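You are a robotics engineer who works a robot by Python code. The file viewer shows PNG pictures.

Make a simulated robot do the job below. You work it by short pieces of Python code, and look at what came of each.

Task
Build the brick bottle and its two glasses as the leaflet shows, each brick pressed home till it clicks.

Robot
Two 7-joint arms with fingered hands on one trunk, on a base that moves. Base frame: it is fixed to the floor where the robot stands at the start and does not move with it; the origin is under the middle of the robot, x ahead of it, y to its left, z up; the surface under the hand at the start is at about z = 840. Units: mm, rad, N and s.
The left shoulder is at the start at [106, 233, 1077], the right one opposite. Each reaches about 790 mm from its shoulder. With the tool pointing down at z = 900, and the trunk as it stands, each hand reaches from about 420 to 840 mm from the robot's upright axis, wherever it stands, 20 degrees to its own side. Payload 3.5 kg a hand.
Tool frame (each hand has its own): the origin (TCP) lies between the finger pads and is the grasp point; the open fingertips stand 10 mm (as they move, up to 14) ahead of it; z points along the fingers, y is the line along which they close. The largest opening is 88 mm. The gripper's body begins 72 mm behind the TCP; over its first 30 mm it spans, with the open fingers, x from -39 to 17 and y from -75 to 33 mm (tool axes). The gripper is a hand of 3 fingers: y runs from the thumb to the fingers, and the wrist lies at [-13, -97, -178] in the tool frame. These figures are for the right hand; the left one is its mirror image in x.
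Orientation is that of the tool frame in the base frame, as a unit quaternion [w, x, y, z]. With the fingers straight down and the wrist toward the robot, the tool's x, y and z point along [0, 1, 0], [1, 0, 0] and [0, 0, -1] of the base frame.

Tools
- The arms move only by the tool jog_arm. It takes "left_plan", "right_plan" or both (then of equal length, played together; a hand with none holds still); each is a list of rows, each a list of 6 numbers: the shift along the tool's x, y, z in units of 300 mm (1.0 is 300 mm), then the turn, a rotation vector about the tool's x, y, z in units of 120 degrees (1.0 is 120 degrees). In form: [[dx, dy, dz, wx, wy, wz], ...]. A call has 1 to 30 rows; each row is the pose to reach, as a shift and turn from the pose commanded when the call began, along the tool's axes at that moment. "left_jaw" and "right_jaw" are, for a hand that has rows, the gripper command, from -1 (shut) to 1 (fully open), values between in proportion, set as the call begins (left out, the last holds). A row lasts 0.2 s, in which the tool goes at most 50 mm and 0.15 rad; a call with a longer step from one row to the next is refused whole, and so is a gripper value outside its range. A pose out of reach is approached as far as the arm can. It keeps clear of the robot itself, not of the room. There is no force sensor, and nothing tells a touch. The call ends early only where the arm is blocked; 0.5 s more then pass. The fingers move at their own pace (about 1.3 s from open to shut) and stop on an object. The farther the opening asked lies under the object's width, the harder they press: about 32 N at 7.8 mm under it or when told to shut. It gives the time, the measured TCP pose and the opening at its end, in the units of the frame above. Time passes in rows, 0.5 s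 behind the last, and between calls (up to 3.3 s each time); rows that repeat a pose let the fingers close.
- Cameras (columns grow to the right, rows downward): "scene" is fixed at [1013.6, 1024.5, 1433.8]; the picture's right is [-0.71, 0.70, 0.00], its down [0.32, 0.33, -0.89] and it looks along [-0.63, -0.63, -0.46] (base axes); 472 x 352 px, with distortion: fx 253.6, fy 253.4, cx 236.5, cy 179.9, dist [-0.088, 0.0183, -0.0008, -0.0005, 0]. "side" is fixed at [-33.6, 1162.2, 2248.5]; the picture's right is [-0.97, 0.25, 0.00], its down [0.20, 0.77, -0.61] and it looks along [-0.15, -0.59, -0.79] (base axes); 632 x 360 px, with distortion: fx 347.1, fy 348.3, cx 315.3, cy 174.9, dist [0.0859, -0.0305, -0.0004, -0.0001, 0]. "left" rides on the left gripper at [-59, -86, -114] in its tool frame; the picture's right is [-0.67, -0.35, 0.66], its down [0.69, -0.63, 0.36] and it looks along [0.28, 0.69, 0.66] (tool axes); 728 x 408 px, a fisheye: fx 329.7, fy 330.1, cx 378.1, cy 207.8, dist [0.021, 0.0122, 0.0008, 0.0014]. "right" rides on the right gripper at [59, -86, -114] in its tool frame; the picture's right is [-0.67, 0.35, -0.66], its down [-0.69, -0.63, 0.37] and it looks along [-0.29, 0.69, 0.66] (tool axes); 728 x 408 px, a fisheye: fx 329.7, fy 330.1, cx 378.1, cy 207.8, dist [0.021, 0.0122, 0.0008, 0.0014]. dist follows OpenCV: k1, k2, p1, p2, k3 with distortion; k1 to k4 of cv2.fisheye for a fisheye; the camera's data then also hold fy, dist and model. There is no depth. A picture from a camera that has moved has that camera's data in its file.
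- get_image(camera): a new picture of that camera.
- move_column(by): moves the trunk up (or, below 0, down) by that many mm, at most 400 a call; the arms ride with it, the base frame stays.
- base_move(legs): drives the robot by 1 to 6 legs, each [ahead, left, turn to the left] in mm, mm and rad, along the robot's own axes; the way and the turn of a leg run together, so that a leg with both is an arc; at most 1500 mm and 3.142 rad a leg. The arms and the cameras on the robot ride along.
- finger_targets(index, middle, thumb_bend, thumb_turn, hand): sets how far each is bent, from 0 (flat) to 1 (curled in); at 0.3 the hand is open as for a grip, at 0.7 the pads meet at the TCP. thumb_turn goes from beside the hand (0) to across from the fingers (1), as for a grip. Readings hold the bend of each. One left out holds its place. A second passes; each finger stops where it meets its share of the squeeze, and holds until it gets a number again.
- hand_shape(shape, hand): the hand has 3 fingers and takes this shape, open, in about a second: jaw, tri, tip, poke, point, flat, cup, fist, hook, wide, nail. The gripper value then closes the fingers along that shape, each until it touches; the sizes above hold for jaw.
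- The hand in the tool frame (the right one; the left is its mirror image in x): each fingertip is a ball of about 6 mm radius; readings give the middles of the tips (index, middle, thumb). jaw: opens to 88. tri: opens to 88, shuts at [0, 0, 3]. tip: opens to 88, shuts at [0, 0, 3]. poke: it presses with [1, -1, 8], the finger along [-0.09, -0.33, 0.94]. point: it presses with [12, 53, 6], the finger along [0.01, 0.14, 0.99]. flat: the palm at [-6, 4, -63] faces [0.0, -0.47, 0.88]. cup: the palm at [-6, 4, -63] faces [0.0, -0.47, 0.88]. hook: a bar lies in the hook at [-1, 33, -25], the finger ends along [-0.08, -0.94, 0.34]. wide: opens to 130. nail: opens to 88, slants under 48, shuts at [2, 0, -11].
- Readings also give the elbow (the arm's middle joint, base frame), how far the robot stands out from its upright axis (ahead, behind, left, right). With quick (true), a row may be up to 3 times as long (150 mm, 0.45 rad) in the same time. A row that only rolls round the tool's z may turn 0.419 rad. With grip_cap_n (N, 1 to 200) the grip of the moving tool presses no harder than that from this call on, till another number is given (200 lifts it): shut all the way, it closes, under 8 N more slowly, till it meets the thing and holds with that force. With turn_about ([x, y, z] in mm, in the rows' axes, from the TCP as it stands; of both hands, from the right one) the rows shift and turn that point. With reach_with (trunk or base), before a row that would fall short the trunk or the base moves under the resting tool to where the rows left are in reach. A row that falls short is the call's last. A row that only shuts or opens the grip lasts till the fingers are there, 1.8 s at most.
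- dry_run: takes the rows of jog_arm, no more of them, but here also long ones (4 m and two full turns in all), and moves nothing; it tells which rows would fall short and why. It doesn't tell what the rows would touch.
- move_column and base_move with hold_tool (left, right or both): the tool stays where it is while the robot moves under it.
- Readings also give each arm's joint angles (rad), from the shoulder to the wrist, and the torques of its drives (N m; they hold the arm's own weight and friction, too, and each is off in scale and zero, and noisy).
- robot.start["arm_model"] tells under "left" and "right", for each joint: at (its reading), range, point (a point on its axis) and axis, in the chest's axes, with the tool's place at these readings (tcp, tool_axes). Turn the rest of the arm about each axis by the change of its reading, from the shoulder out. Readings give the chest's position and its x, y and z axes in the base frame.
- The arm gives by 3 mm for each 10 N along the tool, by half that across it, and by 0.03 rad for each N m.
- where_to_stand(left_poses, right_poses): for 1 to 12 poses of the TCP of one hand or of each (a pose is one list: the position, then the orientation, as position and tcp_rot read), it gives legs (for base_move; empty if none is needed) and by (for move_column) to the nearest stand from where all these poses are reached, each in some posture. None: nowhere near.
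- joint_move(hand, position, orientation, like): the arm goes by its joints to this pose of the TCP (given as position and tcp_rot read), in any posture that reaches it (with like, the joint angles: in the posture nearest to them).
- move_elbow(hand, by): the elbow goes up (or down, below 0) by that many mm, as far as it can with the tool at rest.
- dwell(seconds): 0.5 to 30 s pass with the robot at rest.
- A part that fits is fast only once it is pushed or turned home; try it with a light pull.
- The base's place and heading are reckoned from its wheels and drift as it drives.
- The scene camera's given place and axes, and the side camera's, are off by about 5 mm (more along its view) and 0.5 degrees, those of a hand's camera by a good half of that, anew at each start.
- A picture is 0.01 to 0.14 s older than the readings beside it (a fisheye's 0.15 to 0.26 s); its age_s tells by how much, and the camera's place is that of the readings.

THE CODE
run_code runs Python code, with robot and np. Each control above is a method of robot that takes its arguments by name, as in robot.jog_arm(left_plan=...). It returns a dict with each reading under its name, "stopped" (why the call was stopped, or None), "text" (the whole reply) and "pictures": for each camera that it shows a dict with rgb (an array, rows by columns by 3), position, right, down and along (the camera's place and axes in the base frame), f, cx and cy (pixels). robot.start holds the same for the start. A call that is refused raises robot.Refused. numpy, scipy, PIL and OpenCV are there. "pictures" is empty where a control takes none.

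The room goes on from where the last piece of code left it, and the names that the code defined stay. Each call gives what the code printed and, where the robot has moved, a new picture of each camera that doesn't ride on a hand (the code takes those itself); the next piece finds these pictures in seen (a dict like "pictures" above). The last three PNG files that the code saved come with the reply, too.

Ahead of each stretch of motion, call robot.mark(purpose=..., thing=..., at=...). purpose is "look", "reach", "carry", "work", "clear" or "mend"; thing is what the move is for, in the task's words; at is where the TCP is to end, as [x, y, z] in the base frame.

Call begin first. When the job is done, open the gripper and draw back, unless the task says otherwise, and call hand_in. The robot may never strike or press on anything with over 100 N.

Request:
begin()

```text
The code runs in /workdir/runs/start0.
clock: 0.0
left_position: [449.3, 256.8, 1138.3]
left_tcp_rot: [0.001, 0.706, 0.708, 0.0]
left_opening: 87.6
left_shape: jaw
left_bend: [0.3, 0.3, 0.3, 0.97]
left_fingertips: [[-5.2, 48.7, 3.2], [8.7, 49.7, 3.2], [0.4, -50.1, 0.6]]
left_joint angles: [1.822, 1.583, -0.728, 2.096, 2.377, -2.107, 1.716]
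left_joint torques: [7.5, 2.51, 4.61, -2.61, -0.24, 0.0, 0.03]
left_elbow: [232.6, 489.4, 1177.8]
right_position: [452.3, -115.0, 1083.0]
right_tcp_rot: [0.0, 0.707, 0.707, 0.0]
right_opening: 87.7
right_shape: jaw
right_bend: [0.3, 0.3, 0.3, 0.97]
right_fingertips: [[5.2, 49.4, 2.0], [-8.6, 50.1, 3.1], [0.3, -50.2, 1.0]]
right_joint angles: [2.155, 1.22, -1.189, 2.182, -2.241, 1.958, -2.323]
right_joint torques: [10.08, 1.01, 4.24, -2.58, -0.4, -0.12, 0.15]
right_elbow: [305.1, -408.9, 1219.3]
trunk travel left (down, up): [-150.0, 305.0]
robot x, y, heading: [0.6, -0.3, -0.004]
stands out: [517.0, 234.0, 557.0, 470.0]
chest position: [45.9, 0.5, 1067.8]
chest axes: [[0.9695, -0.0001, -0.2452], [0.0, 1.0, -0.0005], [0.2452, 0.0005, 0.9695]]
at 0 s; pictures: scene, side
```

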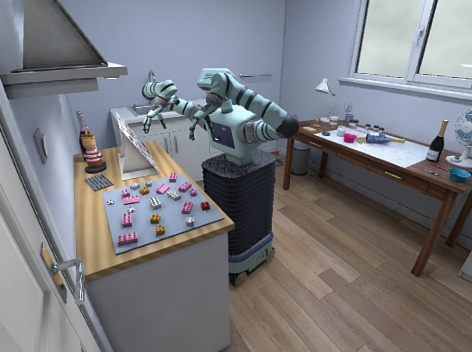

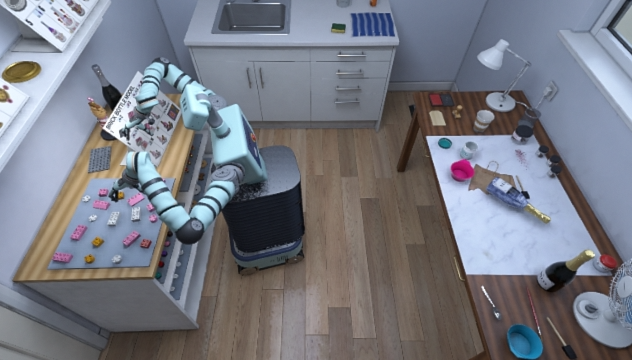

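```python
import numpy as np, cv2, json
from PIL import Image
def save(p,name,scale=1,crop=None):
    im=Image.fromarray(np.asarray(p['rgb']).astype(np.uint8))
    if crop: im=im.crop(crop)
    if scale!=1: im=im.resize((int(im.width*scale),int(im.height*scale)),Image.LANCZOS)
    im.save(name)
P={}
for c in ['left','right','scene','side']:
    r=robot.get_image(camera=c)
    P[c]=r['pictures'][c]
    print(c,{k:v for k,v in P[c].items() if k!='rgb'})
save(P['left'],'l.png',2);save(P['right'],'r.png',2)
print(robot.start.keys())
print(robot.start['arm_model'])
print(r['text'])
```

```text
left {'position': array([ 362.5,  198.5, 1253.3]), 'right': array([-0.3475, -0.6715, -0.6545]), 'down': array([-0.6303,  0.6841, -0.367 ]), 'along': array([ 0.6942,  0.285 , -0.661 ]), 'f': 329.7, 'cx': 378.1, 'cy': 207.8, 'fy': 330.1, 'dist': array([0.021 , 0.0122, 0.0008, 0.0014]), 'model': 'fisheye', 'age_s': 0.219}
right {'position': array([ 366.3,  -55.9, 1197.7]), 'right': array([ 0.3489, -0.6696,  0.6557]), 'down': array([-0.6304, -0.6853, -0.3645]), 'along': array([ 0.6935, -0.2861, -0.6612]), 'f': 329.7, 'cx': 378.1, 'cy': 207.8, 'fy': 330.1, 'dist': array([0.021 , 0.0122, 0.0008, 0.0014]), 'model': 'fisheye', 'age_s': 0.24}
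scene {'position': array([1013.6, 1024.5, 1433.8]), 'right': array([-0.7108,  0.7034,  0.    ]), 'down': array([ 0.3224,  0.3258, -0.8888]), 'along': array([-0.6252, -0.6317, -0.4583]), 'f': 253.6, 'cx': 236.5, 'cy': 179.9, 'fy': 253.4, 'dist': array([-0.088 ,  0.0183, -0.0008, -0.0005,  0.    ]), 'model': 'radial', 'age_s': 0.06}
side {'position': array([ -33.6, 1162.2, 2248.5]), 'right': array([-0.969 ,  0.2469,  0.    ]), 'down': array([ 0.1955,  0.7674, -0.6106]), 'along': array([-0.1507, -0.5917, -0.7919]), 'f': 347.1, 'cx': 315.3, 'cy': 174.9, 'fy': 348.3, 'dist': array([ 0.0859, -0.0305, -0.0004, -0.0001,  0.    ]), 'model': 'radial', 'age_s': 0.091}
dict_keys(['stopped', 'text', 'clock', 'left_position', 'left_tcp_rot', 'left_opening', 'left_shape', 'left_bend', 'left_fingertips', 'left_joint angles', 'left_joint torques', 'left_elbow', 'right_position', 'right_tcp_rot', 'right_opening', 'right_shape', 'right_bend', 'right_fingertips', 'right_joint angles', 'right_joint torques', 'right_elbow', 'trunk travel left (down, up)', 'robot x, y, heading', 'stands out', 'chest position', 'chest axes', 'pictures', 'arm_model'])
{'left': {'at': [1.82195, 1.58354, -0.72745, 2.09631, 2.37679, -2.10661, 1.71514], 'range': [[-1.15192, 2.96706], [-0.40143, 2.56563], [-2.56563, 2.56563], [0.03491, 2.51327], [-2.86234, 2.86234], [-2.86234, 2.86234], [-3.00197, 3.00197]], 'point': [[36.0, 172.5, 0.6], [55.2, 232.5, 24.4], [79.8, 313.4, 56.3], [149.8, 489.4, 153.2], [184.3, 429.4, 219.7], [229.9, 267.9, 317.9], [272.8, 267.9, 283.5]], 'axis': [[0.0012, -0.9552, -0.296], [-0.2517, -0.2867, 0.9244], [-0.2731, -0.8953, -0.3521], [0.8608, -0.064, -0.5049], [-0.2345, 0.8305, -0.5052], [-0.9259, 0.1237, -0.3569], [-0.781, -0.0004, 0.6245]], 'slides': [False, False, False, False, False, False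, False], 'tcp': [367.8, 255.3, 169.6], 'tool_axes': [[-0.0009, 1.0, -0.0004], [0.9688, 0.0009, 0.2479], [0.2479, -0.0002, -0.9688]]}, 'right': {'at': [2.15601, 1.21981, -1.18805, 2.18166, -2.2417, 1.95756, -2.32373], 'range': [[-1.15192, 2.96706], [-0.40143, 2.56563], [-2.56563, 2.56563], [0.03491, 2.51327], [-2.86234, 2.86234], [-2.86234, 2.86234], [-3.00197, 3.00197]], 'point': [[36.0, -173.5, 0.4], [52.5, -231.8, 30.0], [98.0, -291.6, 80.3], [215.8, -409.3, 212.6], [238.5, -321.7, 244.4], [247.2, -128.7, 265.6], [290.2, -128.6, 231.2]], 'axis': [[-0.0009, -0.9555, 0.2951], [0.5552, -0.2459, -0.7945], [0.5032, -0.6613, 0.5563], [-0.7624, -0.0366, 0.6461], [0.0447, 0.993, 0.1091], [-0.005, 0.5924, -0.8056], [0.7805, 0.0006, -0.6252]], 'slides': [False, False, False, False, False, False, False], 'tcp': [385.0, -115.9, 117.2], 'tool_axes': [[-0.0005, 1.0, 0.0004], [0.969, 0.0004, 0.2471], [0.2471, 0.0005, -0.969]]}}
taken
at 0 s; pictures: l.png, r.png
```

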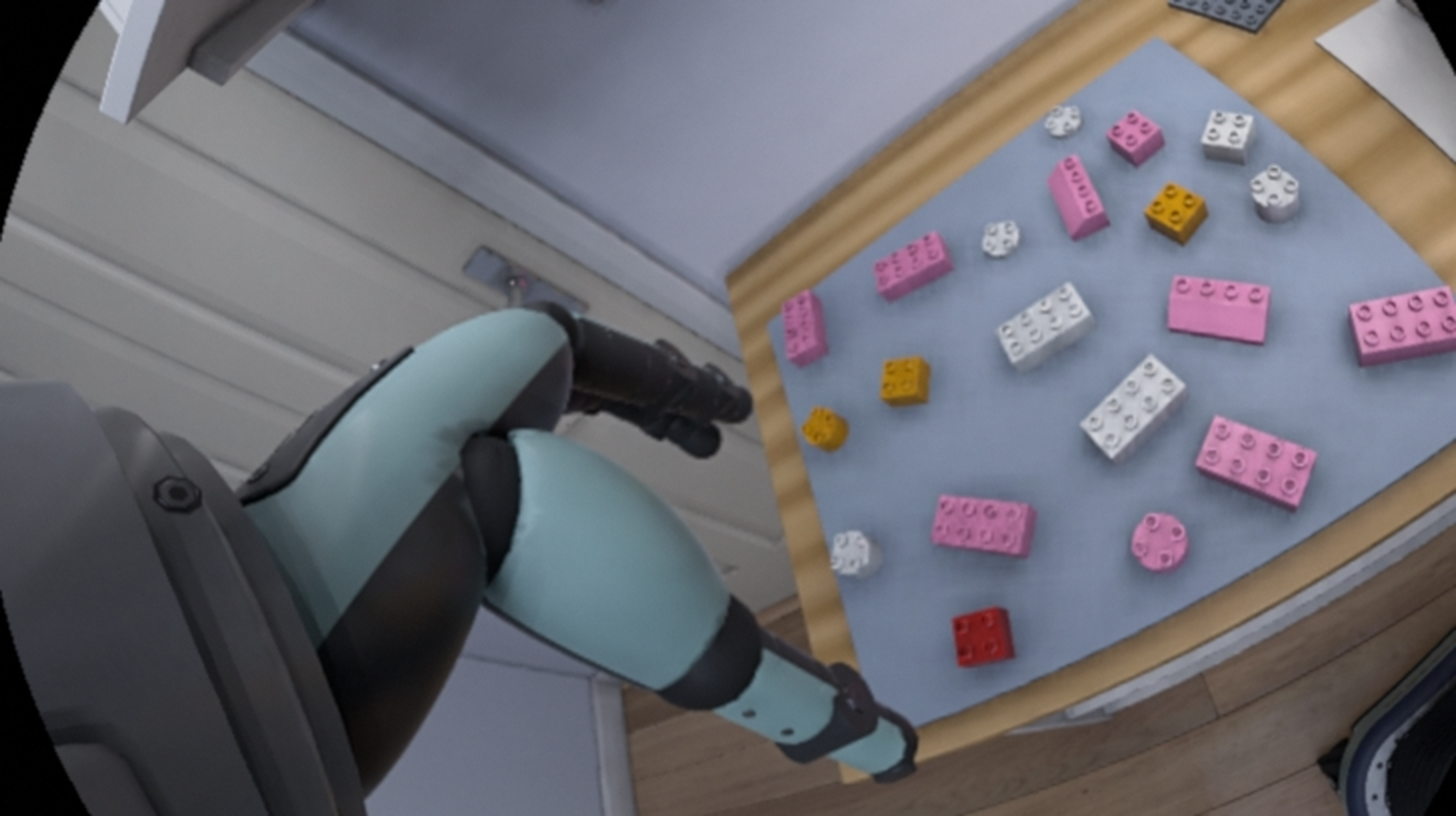

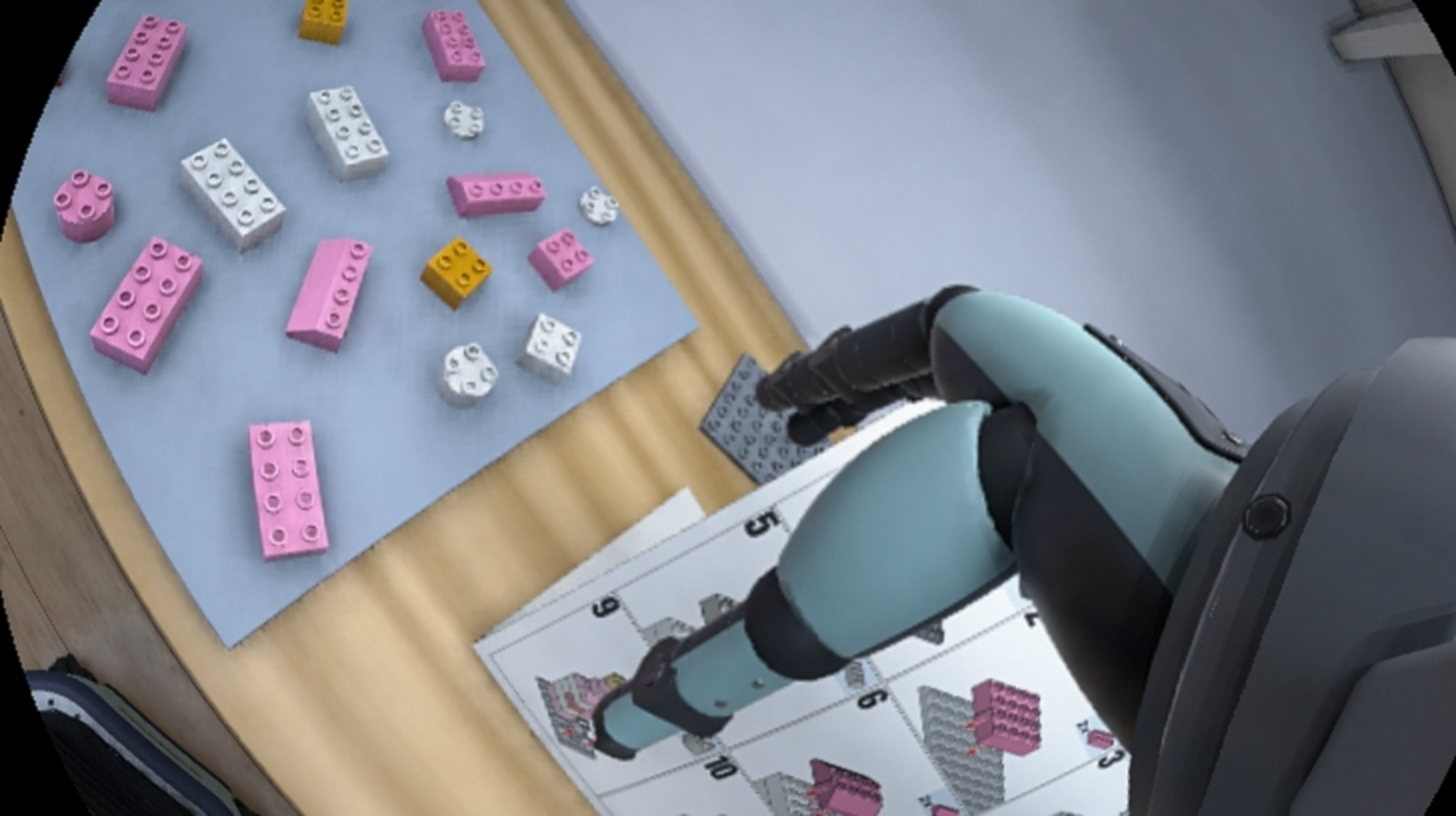

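```python
save(P['scene'],'a.png',6,(60,80,260,280));save(P['side'],'b.png',6,(20,50,240,290))
```

```text
at 0 s; pictures: a.png, b.png
```

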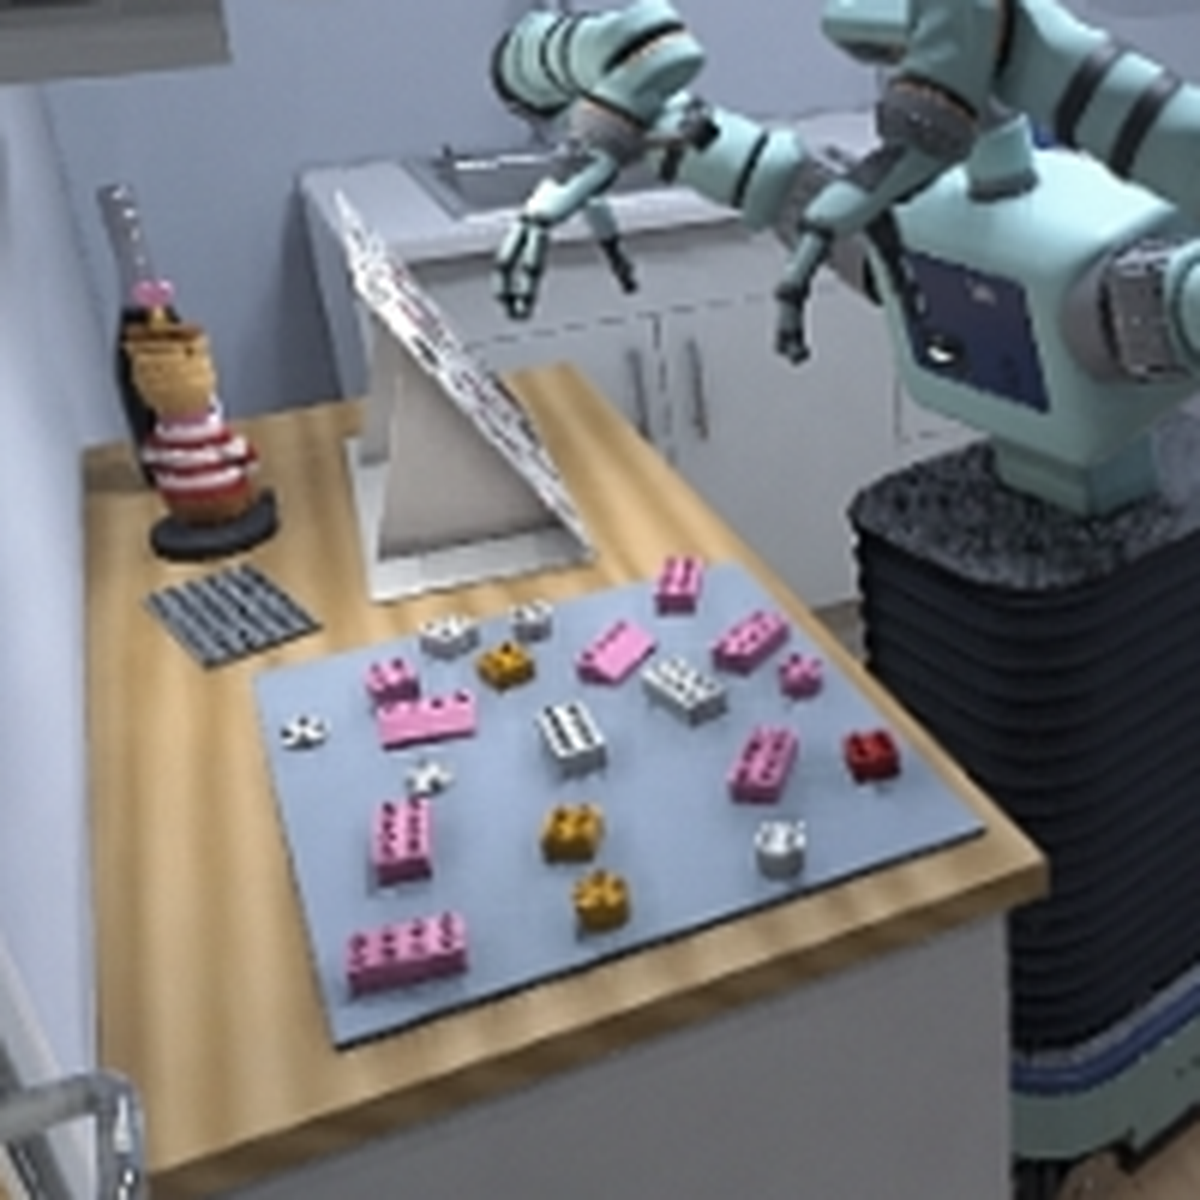

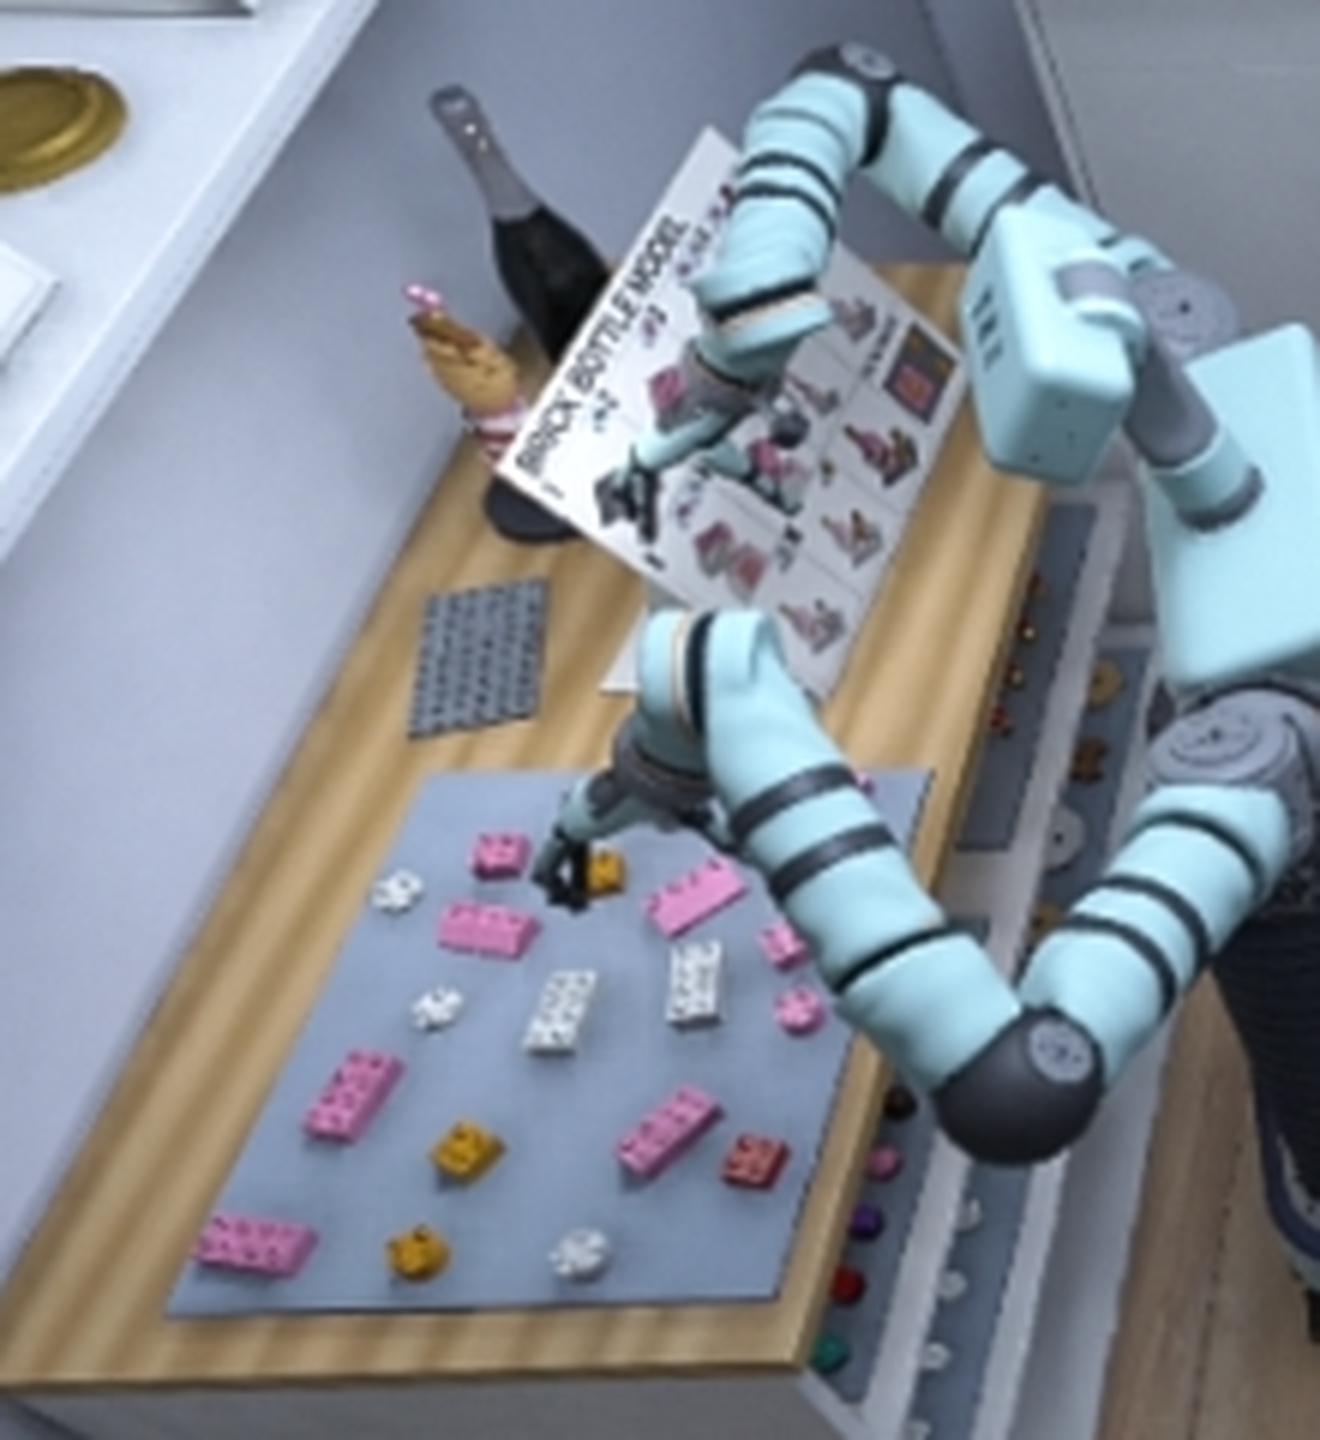

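```python
lib = r'''
import numpy as np, cv2, pickle
from PIL import Image
from scipy.spatial.transform import Rotation as Rot
from scipy.optimize import least_squares
def save(p,name,scale=1,crop=None):
    a=p['rgb'] if isinstance(p,dict) else p
    im=Image.fromarray(np.asarray(a).astype(np.uint8))
    if crop: im=im.crop(crop)
    if scale!=1: im=im.resize((int(im.width*scale),int(im.height*scale)),Image.LANCZOS)
    im.save(name)
def camR(p):
    M=np.array([p['right'],p['down'],p['along']],float).T
    u,s,vt=np.linalg.svd(M); return u@vt
def proj_cam(p,Xc):
    Xc=np.asarray(Xc,float)
    d=p['dist']
    if p['model']=='fisheye':
        r=np.hypot(Xc[...,0],Xc[...,1])+1e-12
        th=np.arctan2(r,Xc[...,2]); t2=th*th
        td=th*(1+d[0]*t2+d[1]*t2**2+d[2]*t2**3+d[3]*t2**4)
        x=td*Xc[...,0]/r; y=td*Xc[...,1]/r
    else:
        a=Xc[...,0]/Xc[...,2]; b=Xc[...,1]/Xc[...,2]; r2=a*a+b*b
        k=1+d[0]*r2+d[1]*r2**2+d[4]*r2**3
        x=a*k+2*d[2]*a*b+d[3]*(r2+2*a*a); y=b*k+d[2]*(r2+2*b*b)+2*d[3]*a*b
    return np.stack([p['f']*x+p['cx'],p['fy']*y+p['cy']],-1)
def proj(p,X):
    X=np.asarray(X,float)
    return proj_cam(p,(X-p['position'])@camR(p))
def ray_cam(p,uv):
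    uv=np.asarray(uv,float); d=p['dist']
    x=(uv[...,0]-p['cx'])/p['f']; y=(uv[...,1]-p['cy'])/p['fy']
    if p['model']=='fisheye':
        td=np.hypot(x,y)+1e-12; th=td.copy()
        for i in range(20):
            t2=th*th
            f=th*(1+d[0]*t2+d[1]*t2**2+d[2]*t2**3+d[3]*t2**4)-td
            th=th-f/(1+3*d[0]*t2+5*d[1]*t2**2+7*d[2]*t2**3+9*d[3]*t2**4)
        return np.stack([np.sin(th)*x/td,np.sin(th)*y/td,np.cos(th)],-1)
    a=x.copy();b=y.copy()
    for i in range(30):
        r2=a*a+b*b;k=1+d[0]*r2+d[1]*r2**2+d[4]*r2**3
        a,b=(x-2*d[2]*a*b-d[3]*(r2+2*a*a))/k,(y-d[2]*(r2+2*b*b)-2*d[3]*a*b)/k
    v=np.stack([a,b,np.ones_like(a)],-1); return v/np.linalg.norm(v,axis=-1,keepdims=True)
def ray(p,uv): return ray_cam(p,uv)@camR(p).T
def onz(p,uv,z):
    d=ray(p,uv); t=(z-p['position'][2])/d[...,2]
    return p['position']+d*np.asarray(t)[...,None]
def tri(obs):
    A=np.zeros((3,3));b=np.zeros(3)
    for p,uv in obs:
        d=ray(p,uv);M=np.eye(3)-np.outer(d,d);A+=M;b+=M@p['position']
    X=np.linalg.solve(A,b)
    return X,[float(np.linalg.norm(proj(p,X)-np.array(uv))) for p,uv in obs]
def warp(p,O,U,V,w,h,res):
    # plane image: pixel (i,j) -> O+U*i*res+V*j*res
    i,j=np.meshgrid(np.arange(int(w/res)),np.arange(int(h/res)))
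    X=np.asarray(O,float)+i[...,None]*res*np.asarray(U,float)+j[...,None]*res*np.asarray(V,float)
    uv=proj(p,X).astype(np.float32)
    return cv2.remap(np.asarray(p['rgb']).astype(np.uint8),uv[...,0],uv[...,1],cv2.INTER_CUBIC)
def top(p,x0,x1,y0,y1,z,res,grid=0):
    # top view: up = +x, left = +y
    im=warp(p,[x1,y1,z],[0,-1,0],[-1,0,0],y1-y0,x1-x0,res).copy()
    if grid:
        for x in np.arange(np.ceil(x0/grid)*grid,x1,grid):
            j=int(round((x1-x)/res)); cv2.line(im,(0,j),(12,j),(255,255,0),1); cv2.putText(im,str(int(x)),(14,j+4),0,0.4,(255,255,0),1)
        for y in np.arange(np.ceil(y0/grid)*grid,y1,grid):
            i=int(round((y1-y)/res)); cv2.line(im,(i,0),(i,12),(255,255,0),1); cv2.putText(im,str(int(y)),(i-12,24),0,0.4,(255,255,0),1)
    return im
def q2R(q): return Rot.from_quat([q[1],q[2],q[3],q[0]]).as_matrix()
def R2q(R):
    q=Rot.from_matrix(R).as_quat(); return [float(q[3]),float(q[0]),float(q[1]),float(q[2])]
'''
open('lib.py','w').write(lib); exec(lib)
np.set_printoptions(precision=2,suppress=True,linewidth=160)
sc=lambda u,v:(60+u/6-0.5+1/12,80+v/6-0.5+1/12)
sd=lambda u,v:(20+u/6-0.5+1/12,50+v/6-0.5+1/12)
h=lambda u,v:(u/2-0.25,v/2-0.25)
print('leaf BL',tri([(P['scene'],sc(597,556)),(P['right'],h(473,646))]))
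print('leaf TL',tri([(P['scene'],sc(355,290)),(P['side'],sd(497,468))]))
print('leaf TR',tri([(P['scene'],sc(336,190)),(P['side'],sd(710,125))]))
print('mat far right',tri([(P['scene'],sc(254,680)),(P['side'],sd(430,772)),(P['left'],h(1158,38)),(P['right'],h(699,327))]))
print('mat near right',tri([(P['scene'],sc(735,562)),(P['side'],sd(932,769)),(P['right'],h(230,648))]))
print('mat far left',tri([(P['scene'],sc(337,1046)),(P['side'],sd(166,1314)),(P['left'],h(768,325))]))
print('mat near left',tri([(P['scene'],sc(987,828)),(P['side'],sd(775,1297))]))
print('plate',tri([(P['scene'],sc(325,626)),(P['side'],sd(535,715)),(P['left'],h(1256,30)),(P['right'],h(699,428))]))
print('plate',tri([(P['scene'],sc(207,668)),(P['side'],sd(408,738)),(P['left'],h(1169,4)),(P['right'],h(748,354))]))
print('plate',tri([(P['scene'],sc(143,600)),(P['side'],sd(425,597))]))
print('plate',tri([(P['scene'],sc(250,564)),(P['side'],sd(549,577))]))
print('leaf BR',onz(P['side'],sd(968,360),850))
save(top(P['left'],280,880,-100,620,859,0.6,50),'a.png');save(top(P['right'],280,880,-200,520,859,0.6,50),'b.png');save(top(P['side'],200,950,-600,650,842,1,50),'c.png')
```

```text
leaf BL (array([ 454.32, -127.45,  854.47]), [0.06796392173824341, 0.33050174576571845])
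leaf TL (array([ 603.02, -170.49, 1119.67]), [0.14670828558364432, 0.16837361053507383])
leaf TR (array([ 469.48, -559.82, 1121.34]), [0.43243171035222117, 0.554043540059712])
mat far right (array([ 759.86, -128.08,  851.35]), [0.6593323494023385, 2.2170424504512956, 2.264776605071511, 3.0107759357124997])
mat near right (array([376.65, -31.28, 856.4 ]), [0.6943611593835504, 1.07664645662964, 3.2936726564475856])
mat far left (array([870.68, 315.77, 849.94]), [0.9792452221517665, 1.6556602597942844, 1.487831245612088])
mat near left (array([483.88, 416.09, 857.54]), [1.1438731670009261, 1.0745897978233288])
plate (array([ 684.83, -172.98,  852.22]), [0.42107312119554263, 2.3504955509062357, 2.7037775725461413, 4.290375044720751])
plate (array([ 781.63, -173.88,  850.1 ]), [0.6931595254960919, 2.28620843188252, 2.193055341290917, 2.362421741821581])
plate (array([ 786.33, -318.26,  863.38]), [0.8357666007682989, 0.8953734647357513])
plate (array([ 692.23, -322.87,  861.87]), [0.30254765416494483, 0.33010007998884194])
leaf BR [ 342.99 -542.26  850.  ]
at 0 s; pictures: a.png, b.png, c.png
```

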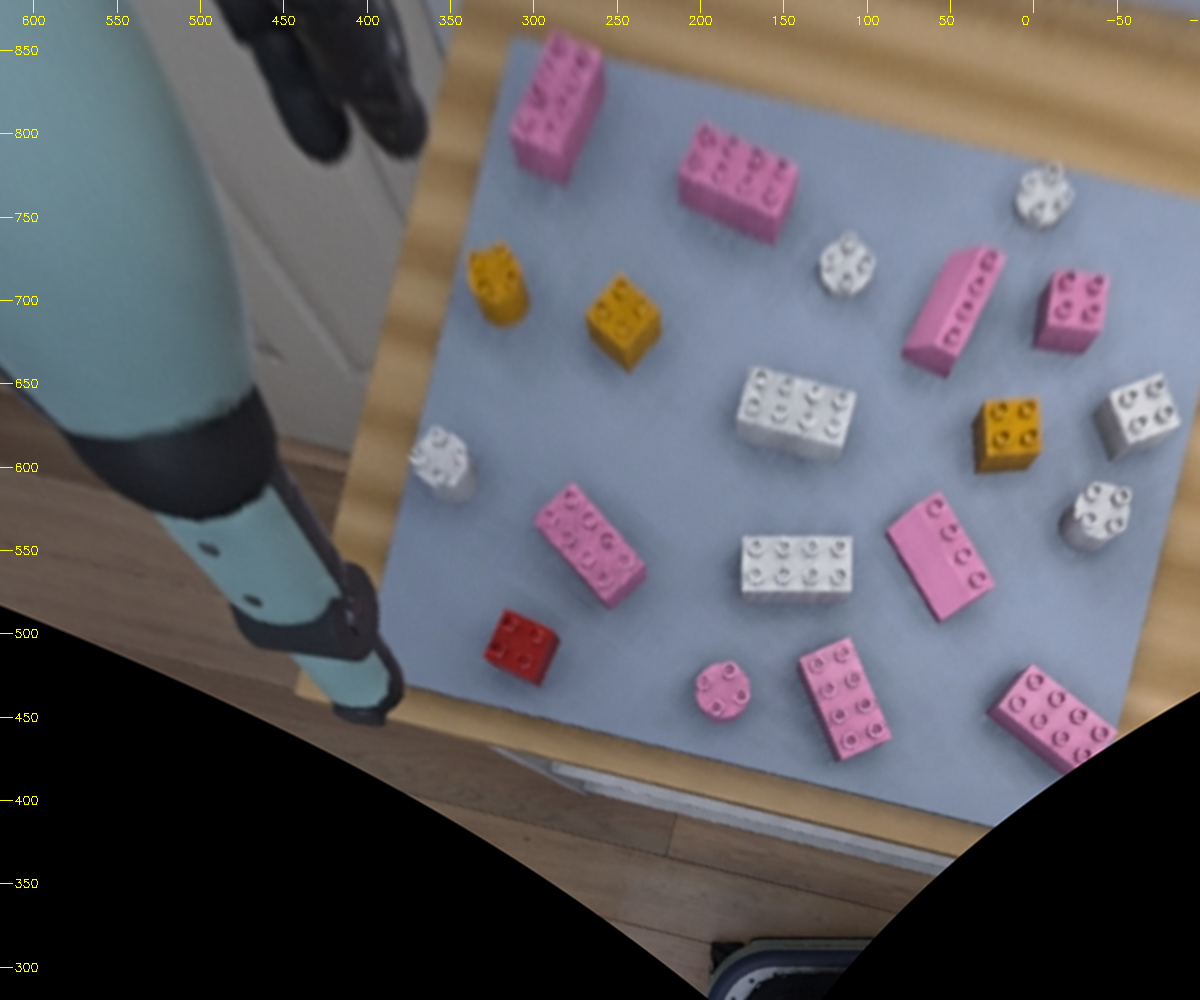

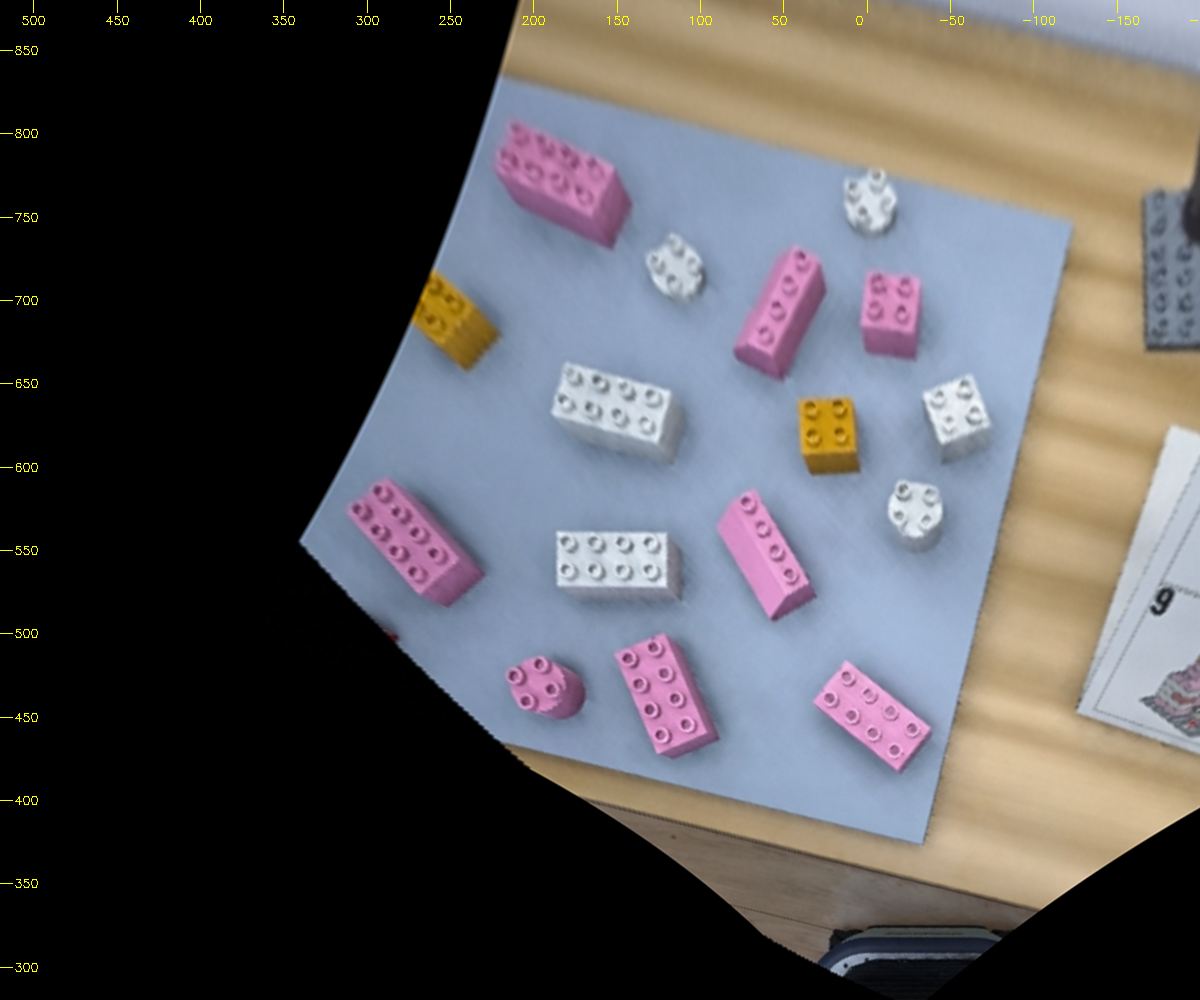

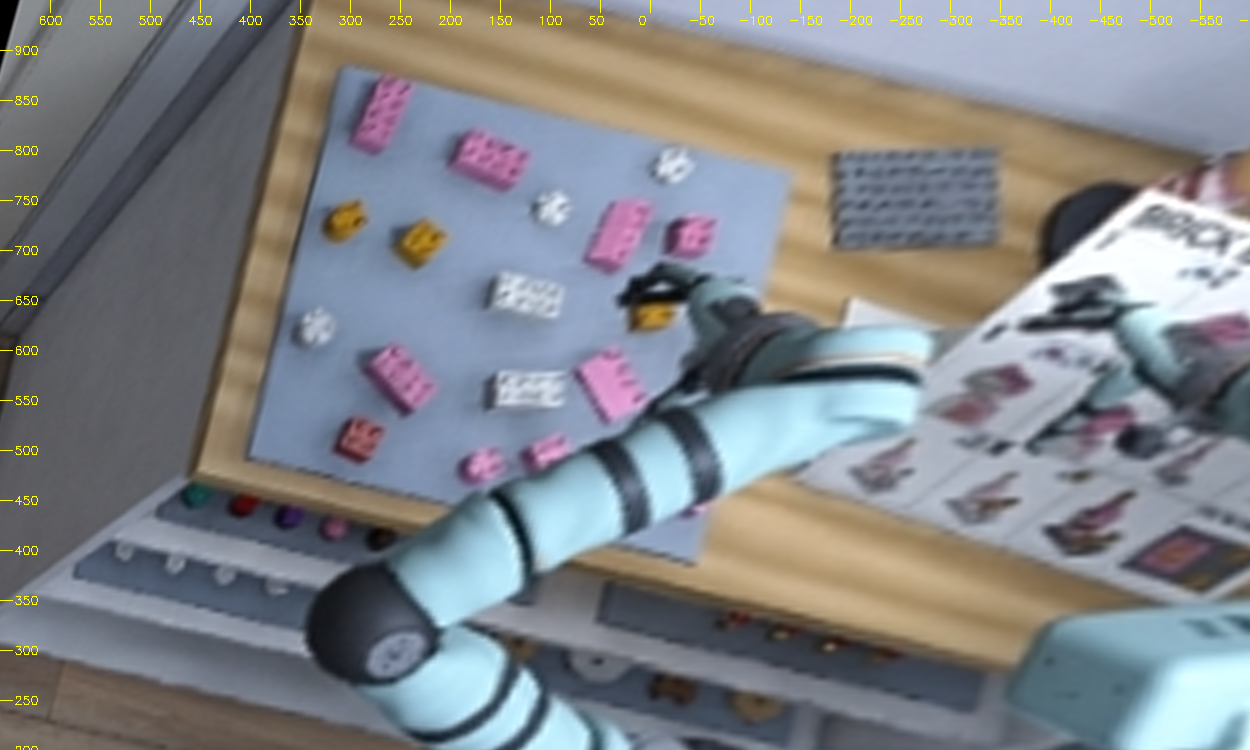

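```python
BL=np.array([454.3,-127.5,854.5]);TL=np.array([603,-170.5,1119.7]);TR=np.array([469.5,-559.8,1121.3])
U=TR-TL;U[2]=0;U/=np.linalg.norm(U);V=BL-TL;V-=U*(V@U);print(np.linalg.norm(V));V/=np.linalg.norm(V);N=np.cross(V,U);print(U,V,N)
a=warp(P['right'],TL-10*U-10*V,U,V,440,330,0.35);save(a,'a.png')
a=warp(P['side'],TL-10*U-10*V,U,V,440,330,0.35);save(a,'b.png')
```

```text
306.97649584708324
[-0.32 -0.95  0.  ] [-0.48  0.16 -0.86] [-0.82  0.28  0.5 ]
at 0 s; pictures: a.png, b.png
```

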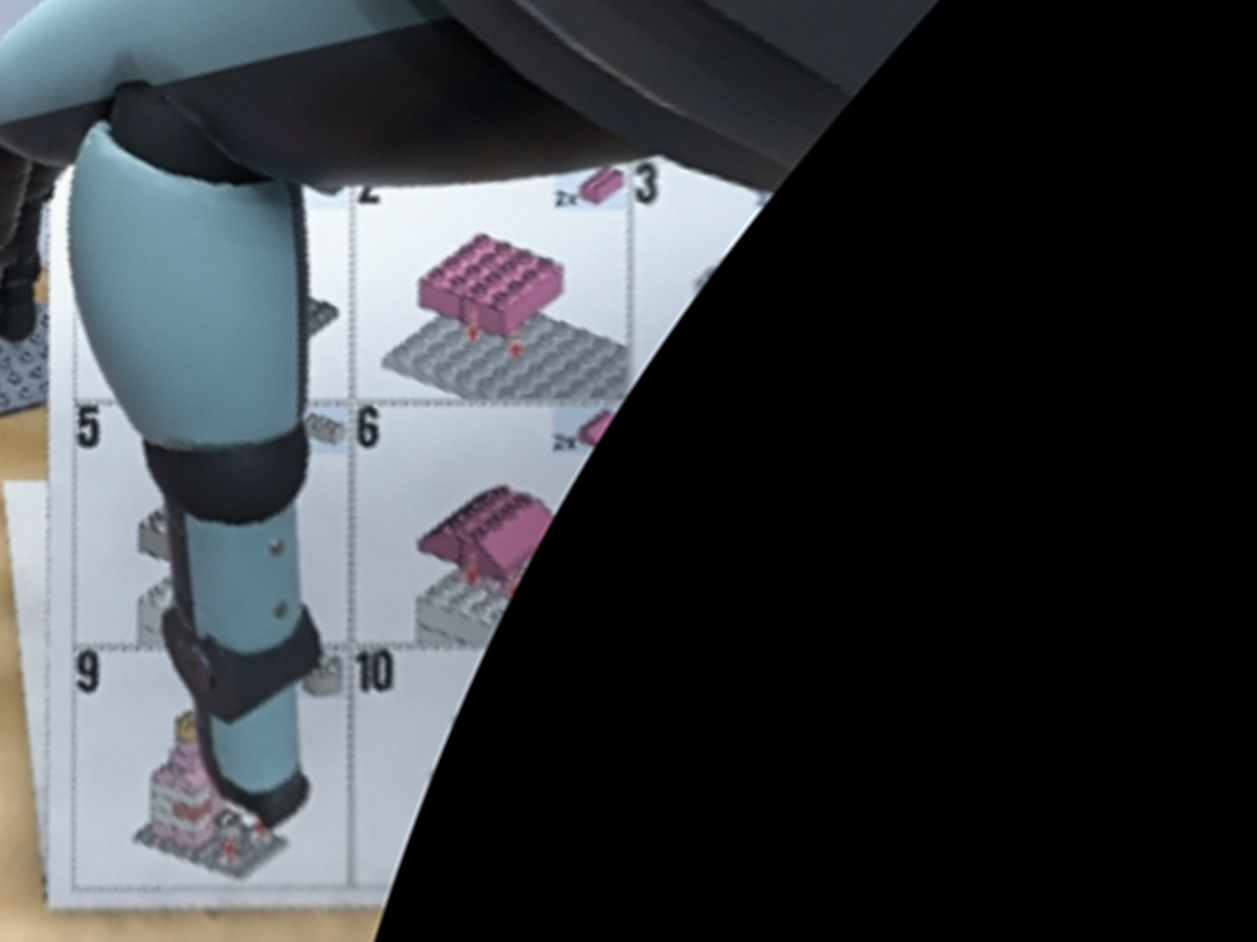

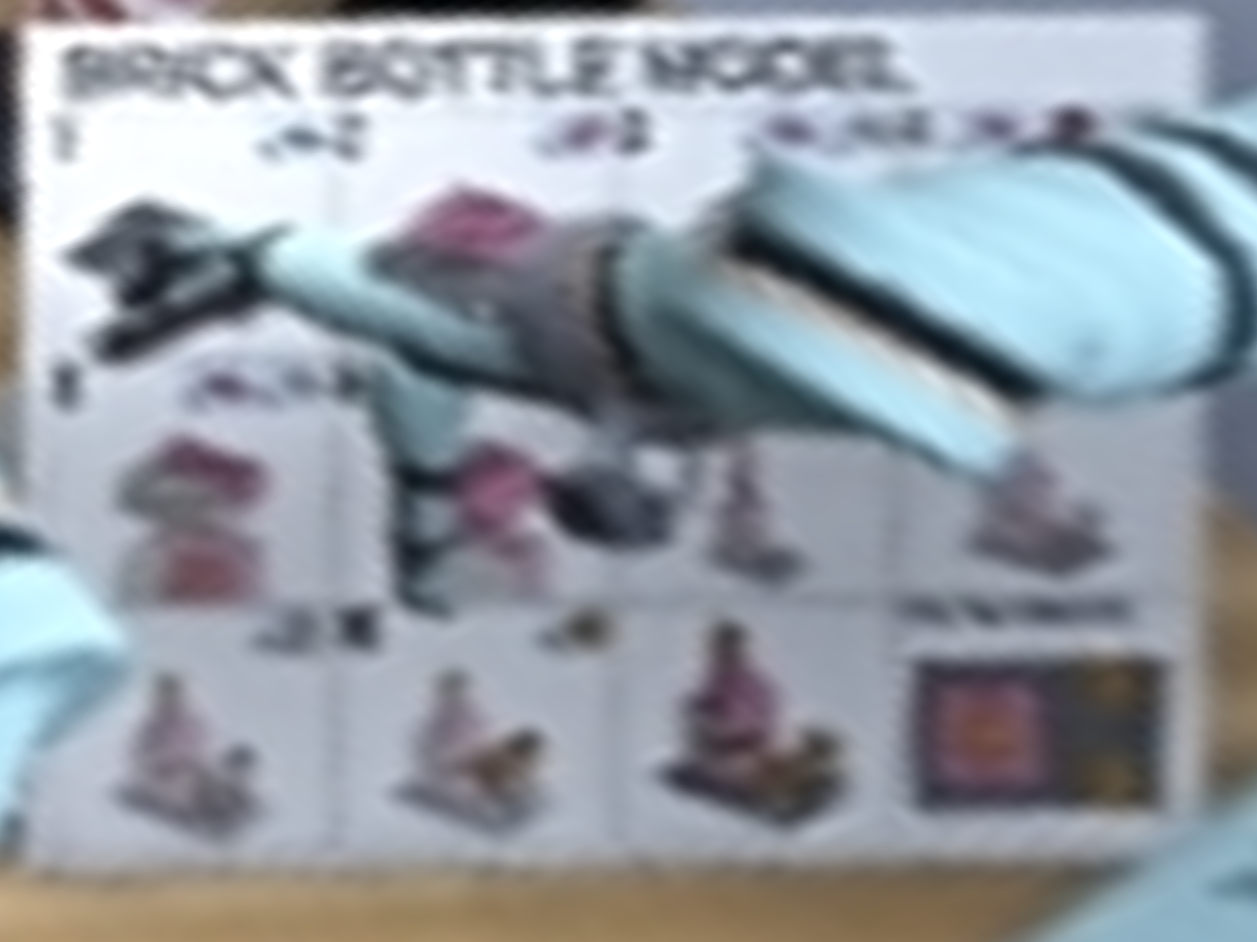

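```python
lib2 = r'''
AM=robot.start['arm_model']
def rotm(a,t):
    a=np.asarray(a,float);a=a/np.linalg.norm(a)
    K=np.array([[0,-a[2],a[1]],[a[2],0,-a[0]],[-a[1],a[0],0]])
    return np.eye(3)+np.sin(t)*K+(1-np.cos(t))*K@K
def orth(M):
    u,s,vt=np.linalg.svd(M);return u@vt
AMn={h:{k:np.array(v,float) for k,v in AM[h].items()} for h in AM}
for h_ in AMn:
    AMn[h_]['R0']=orth(AMn[h_]['tool_axes'].T); AMn[h_]['axis']/=np.linalg.norm(AMn[h_]['axis'],axis=1,keepdims=True)
def fk(hand,q,chest):
    m=AMn[hand];R=chest[1].copy();t=chest[0].copy();pts=[];ax=[]
    for i in range(7):
        pts.append(R@m['point'][i]+t);ax.append(R@m['axis'][i])
        Ri=rotm(m['axis'][i],q[i]-m['at'][i]);ti=m['point'][i]-Ri@m['point'][i]
        t=R@ti+t;R=R@Ri
    return R@m['tcp']+t,R@m['R0'],np.array(pts),np.array(ax)
def chest_of(r): return (np.array(r['chest position'],float),orth(np.array(r['chest axes'],float).T))
def ik(hand,p,R,chest,q0,n=60,margin=0.03):
    q=np.array(q0,float);lo=AMn[hand]['range'][:,0]+margin;hi=AMn[hand]['range'][:,1]-margin
    for it in range(n):
        p1,R1,pts,ax=fk(hand,q,chest)
        e=np.r_[(p-p1)/300,Rot.from_matrix(R@R1.T).as_rotvec()]
        if np.linalg.norm(e)<5e-4:break
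        J=np.vstack([np.cross(ax,p1-pts).T/300,ax.T])
        dq=J.T@np.linalg.solve(J@J.T+0.002*np.eye(6),e)
        bl=((q+dq>hi)|(q+dq<lo))
        if bl.any():
            J[:,bl]*=0.05;dq=J.T@np.linalg.solve(J@J.T+0.002*np.eye(6),e)
        s=max(1,np.abs(dq).max()/0.3);q=np.clip(q+dq/s,lo,hi)
    return q,float(np.linalg.norm(e[:3])*300),float(np.linalg.norm(e[3:]))
def pose(r,hand): return np.array(r[hand+'_position'],float),q2R(r[hand+'_tcp_rot'])
def rows_from(p0,R0,poses):
    out=[]
    for p,R in poses:
        out.append([float(v) for v in np.r_[R0.T@(p-p0)/300,Rot.from_matrix(R0.T@R).as_rotvec()/np.radians(120)]])
    return out
def slerp(Ra,Rb,s): return Ra@Rot.from_rotvec(Rot.from_matrix(Ra.T@Rb).as_rotvec()*s).as_matrix()
def ang(Ra,Rb): return float(np.linalg.norm(Rot.from_matrix(Ra.T@Rb).as_rotvec()))
def line(a,b,step=40,rstep=0.13,n=None):
    n=n or max(1,int(np.ceil(max(np.linalg.norm(b[0]-a[0])/step,ang(a[1],b[1])/rstep))))
    return [(a[0]+(b[0]-a[0])*k/n,slerp(a[1],b[1],k/n)) for k in range(1,n+1)]
'''
open('lib2.py','w').write(lib2); exec(lib2)
S=robot.start
CH0=chest_of(S)
for hd in ['left','right']:
    p,R,pts,ax=fk(hd,S[hd+'_joint angles'],CH0);print(hd,p,S[hd+'_position']);print(pts)
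# camera in tool frame
CAM={}
for hd in ['left','right']:
    p,R=pose(S,hd);CAM[hd]=(R.T@(P[hd]['position']-p),R.T@camR(P[hd]));print(CAM[hd])
def vcam(hd,p,R):
    c=dict(P[hd]);c['position']=p+R@CAM[hd][0];M=R@CAM[hd][1];c['right'],c['down'],c['along']=M[:,0],M[:,1],M[:,2];return c
mask=np.zeros((408,728),np.uint8)
cv2.circle(mask,(378,208),372,1,-1)
poly=np.array([(590,720),(640,640),(740,600),(790,520),(880,420),(790,450),(750,380),(950,280),(1100,320),(1240,450),(1420,330),(1456,330),(1456,816),(1125,816),(1135,730),(1015,575),(840,680),(620,765)])//2
cv2.fillPoly(mask,[poly.astype(np.int32)],0)
gi,gj=np.meshgrid(np.linspace(8,402,20),np.linspace(35,295,14));G=TL+gi[...,None]*U+gj[...,None]*V
handpts=np.array([[5,55,8],[-9,55,8],[0,-55,8],[20,62,-40],[-24,62,-40],[-39,33,-90],[17,33,-90],[-39,-75,-90],[17,-75,-90],[59,-86,-114]])
def score(x):
    p=x[:3];R=Rot.from_rotvec(x[3:]).as_matrix()@R0r
    c=vcam('right',p,R);uv=proj(c,G);u=np.round(uv[...,0]).astype(int);v=np.round(uv[...,1]).astype(int)
    ok=(u>=0)&(u<728)&(v>=0)&(v<408);vis=np.zeros_like(ok);vis[ok]=mask[v[ok],u[ok]]>0
    d=G-c['position'];dist=np.linalg.norm(d,axis=-1);cs=-(d@N)/dist
    res=330/dist*np.sqrt(np.clip(cs,0,1))
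    cl=((handpts@R.T+p-TL)@N).min()
    return vis.mean(),(res*vis).sum()/max(vis.sum(),1),cl
p0r,R0r=pose(S,'right')
rng=np.random.default_rng(0);best=[]
for k in range(30000):
    x=np.r_[rng.uniform([230,-520,1020],[420,-250,1250]),rng.normal(0,0.5,3)]
    v,rs,cl=score(x)
    if cl>45: best.append((v*v*rs-0.08*np.linalg.norm(x[3:]),v,rs,cl,x))
best.sort(key=lambda t:-t[0])
for b in best[:15]:
    x=b[4];q,e,er=ik('right',x[:3],Rot.from_rotvec(x[3:]).as_matrix()@R0r,CH0,S['right_joint angles'])
    print(np.array(b[:4]),x,round(e,1),q)
```

```text
left [ 444.14  255.76 1141.75] [449.3, 256.8, 1138.3]
[[  80.95  173.   1059.47]
 [ 105.39  233.01 1077.8 ]
 [ 137.11  313.9  1102.65]
 [ 228.84  489.89 1179.32]
 [ 278.62  429.91 1235.34]
 [ 346.93  268.45 1319.4 ]
 [ 380.06  268.43 1275.51]]
right [ 447.76 -115.68 1086.32] [452.3, -115.0, 1083.0]
[[  80.9  -173.   1059.45]
 [ 104.16 -231.3  1084.11]
 [ 160.62 -291.1  1121.7 ]
 [ 307.31 -408.82 1220.98]
 [ 337.21 -321.2  1246.08]
 [ 350.98 -128.18 1264.23]
 [ 384.12 -128.17 1220.25]]
(array([ -58.22,  -86.8 , -115.04]), array([[-0.67,  0.69,  0.28],
       [-0.35, -0.63,  0.69],
       [ 0.65,  0.37,  0.66]]))
(array([  59.1,  -86. , -114.7]), array([[-0.67, -0.69, -0.29],
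       [ 0.35, -0.63,  0.69],
       [-0.66,  0.36,  0.66]]))
[  0.82   0.98   0.92 111.18] [ 376.91 -365.46 1151.24   -0.6    -0.32    0.44] 26.5 [ 1.28  2.54 -0.47  2.48 -1.78  0.95 -2.97]
[ 0.78  0.98  0.92 73.05] [ 417.36 -407.3  1142.14   -0.7    -0.26    1.02] 144.5 [ 2.94  1.89 -2.25  2.48 -2.37  1.33 -2.97]
[  0.77   1.     0.83 145.95] [ 276.02 -449.85 1085.17   -0.19   -0.67    0.05] 45.9 [-1.12  0.83  1.69  2.48 -1.79  0.6  -2.97]
[ 0.77  0.98  0.85 95.67] [ 322.94 -477.6  1113.84    0.17   -0.34   -0.32] 33.4 [ 2.36  2.54 -1.39  2.26 -1.93  1.58 -2.97]
[  0.77   1.     0.82 106.66] [ 288.07 -492.53 1077.35    0.24   -0.5    -0.28] 109.8 [ 2.63  2.54 -1.45  2.37 -2.05  1.71 -2.97]
[ 0.77  0.96  0.9  65.91] [ 382.33 -452.27 1105.44   -0.25   -0.41    0.55] 86.8 [ 1.31  2.54 -1.08  2.44 -1.69  0.28 -2.97]
[ 0.76  0.97  0.84 64.74] [ 330.05 -503.89 1085.14    0.28   -0.27   -0.25] 14.1 [-1.12  1.19  1.71  2.12 -1.57  1.13 -2.97]
[  0.76   0.98   0.83 105.84] [ 329.9  -484.06 1131.53   -0.05   -0.48    0.04] 43.3 [-1.12  1.12  1.88  2.31 -1.67  0.89 -2.97]
[  0.76   0.99   0.83 115.74] [ 371.41 -430.79 1178.5    -0.47   -0.4     0.52] 81.8 [ 1.41  2.54 -0.77  2.43 -1.74  0.7  -2.97]
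[ 0.76  0.95  0.87 98.82] [ 339.35 -462.58 1122.57   -0.09   -0.45    0.05] 26.0 [-1.12  1.18  1.87  2.34 -1.76  0.97 -2.97]
[ 0.76  0.98  0.82 68.14] [ 349.49 -497.92 1120.84    0.22   -0.24   -0.24] 20.7 [-1.12  1.32  1.84  2.04 -1.65  1.29 -2.97]
[ 0.76  0.94  0.92 73.24] [ 388.37 -414.29 1119.18   -0.4    -0.25    0.6 ] 72.8 [ 1.16  2.54 -0.73  2.46 -1.7   0.56 -2.97]
[  0.75   0.96   0.88 115.48] [ 327.09 -457.54 1103.98   -0.26   -0.7     0.24] 19.7 [-1.12  1.    1.64  2.48 -1.92  0.5  -2.97]
[  0.75   0.97   0.87 128.42] [ 397.65 -321.86 1203.78   -0.65   -0.31    0.13] 38.4 [ 2.94  1.72 -1.86  2.42 -2.51  2.06 -2.97]
[ 0.75  0.95  0.9  96.03] [ 355.71 -435.04 1113.09   -0.29   -0.47    0.43] 75.7 [ 1.64  2.54 -1.14  2.48 -1.77  0.59 -2.97]
at 0 s; pictures: none, as the robot has not moved
```

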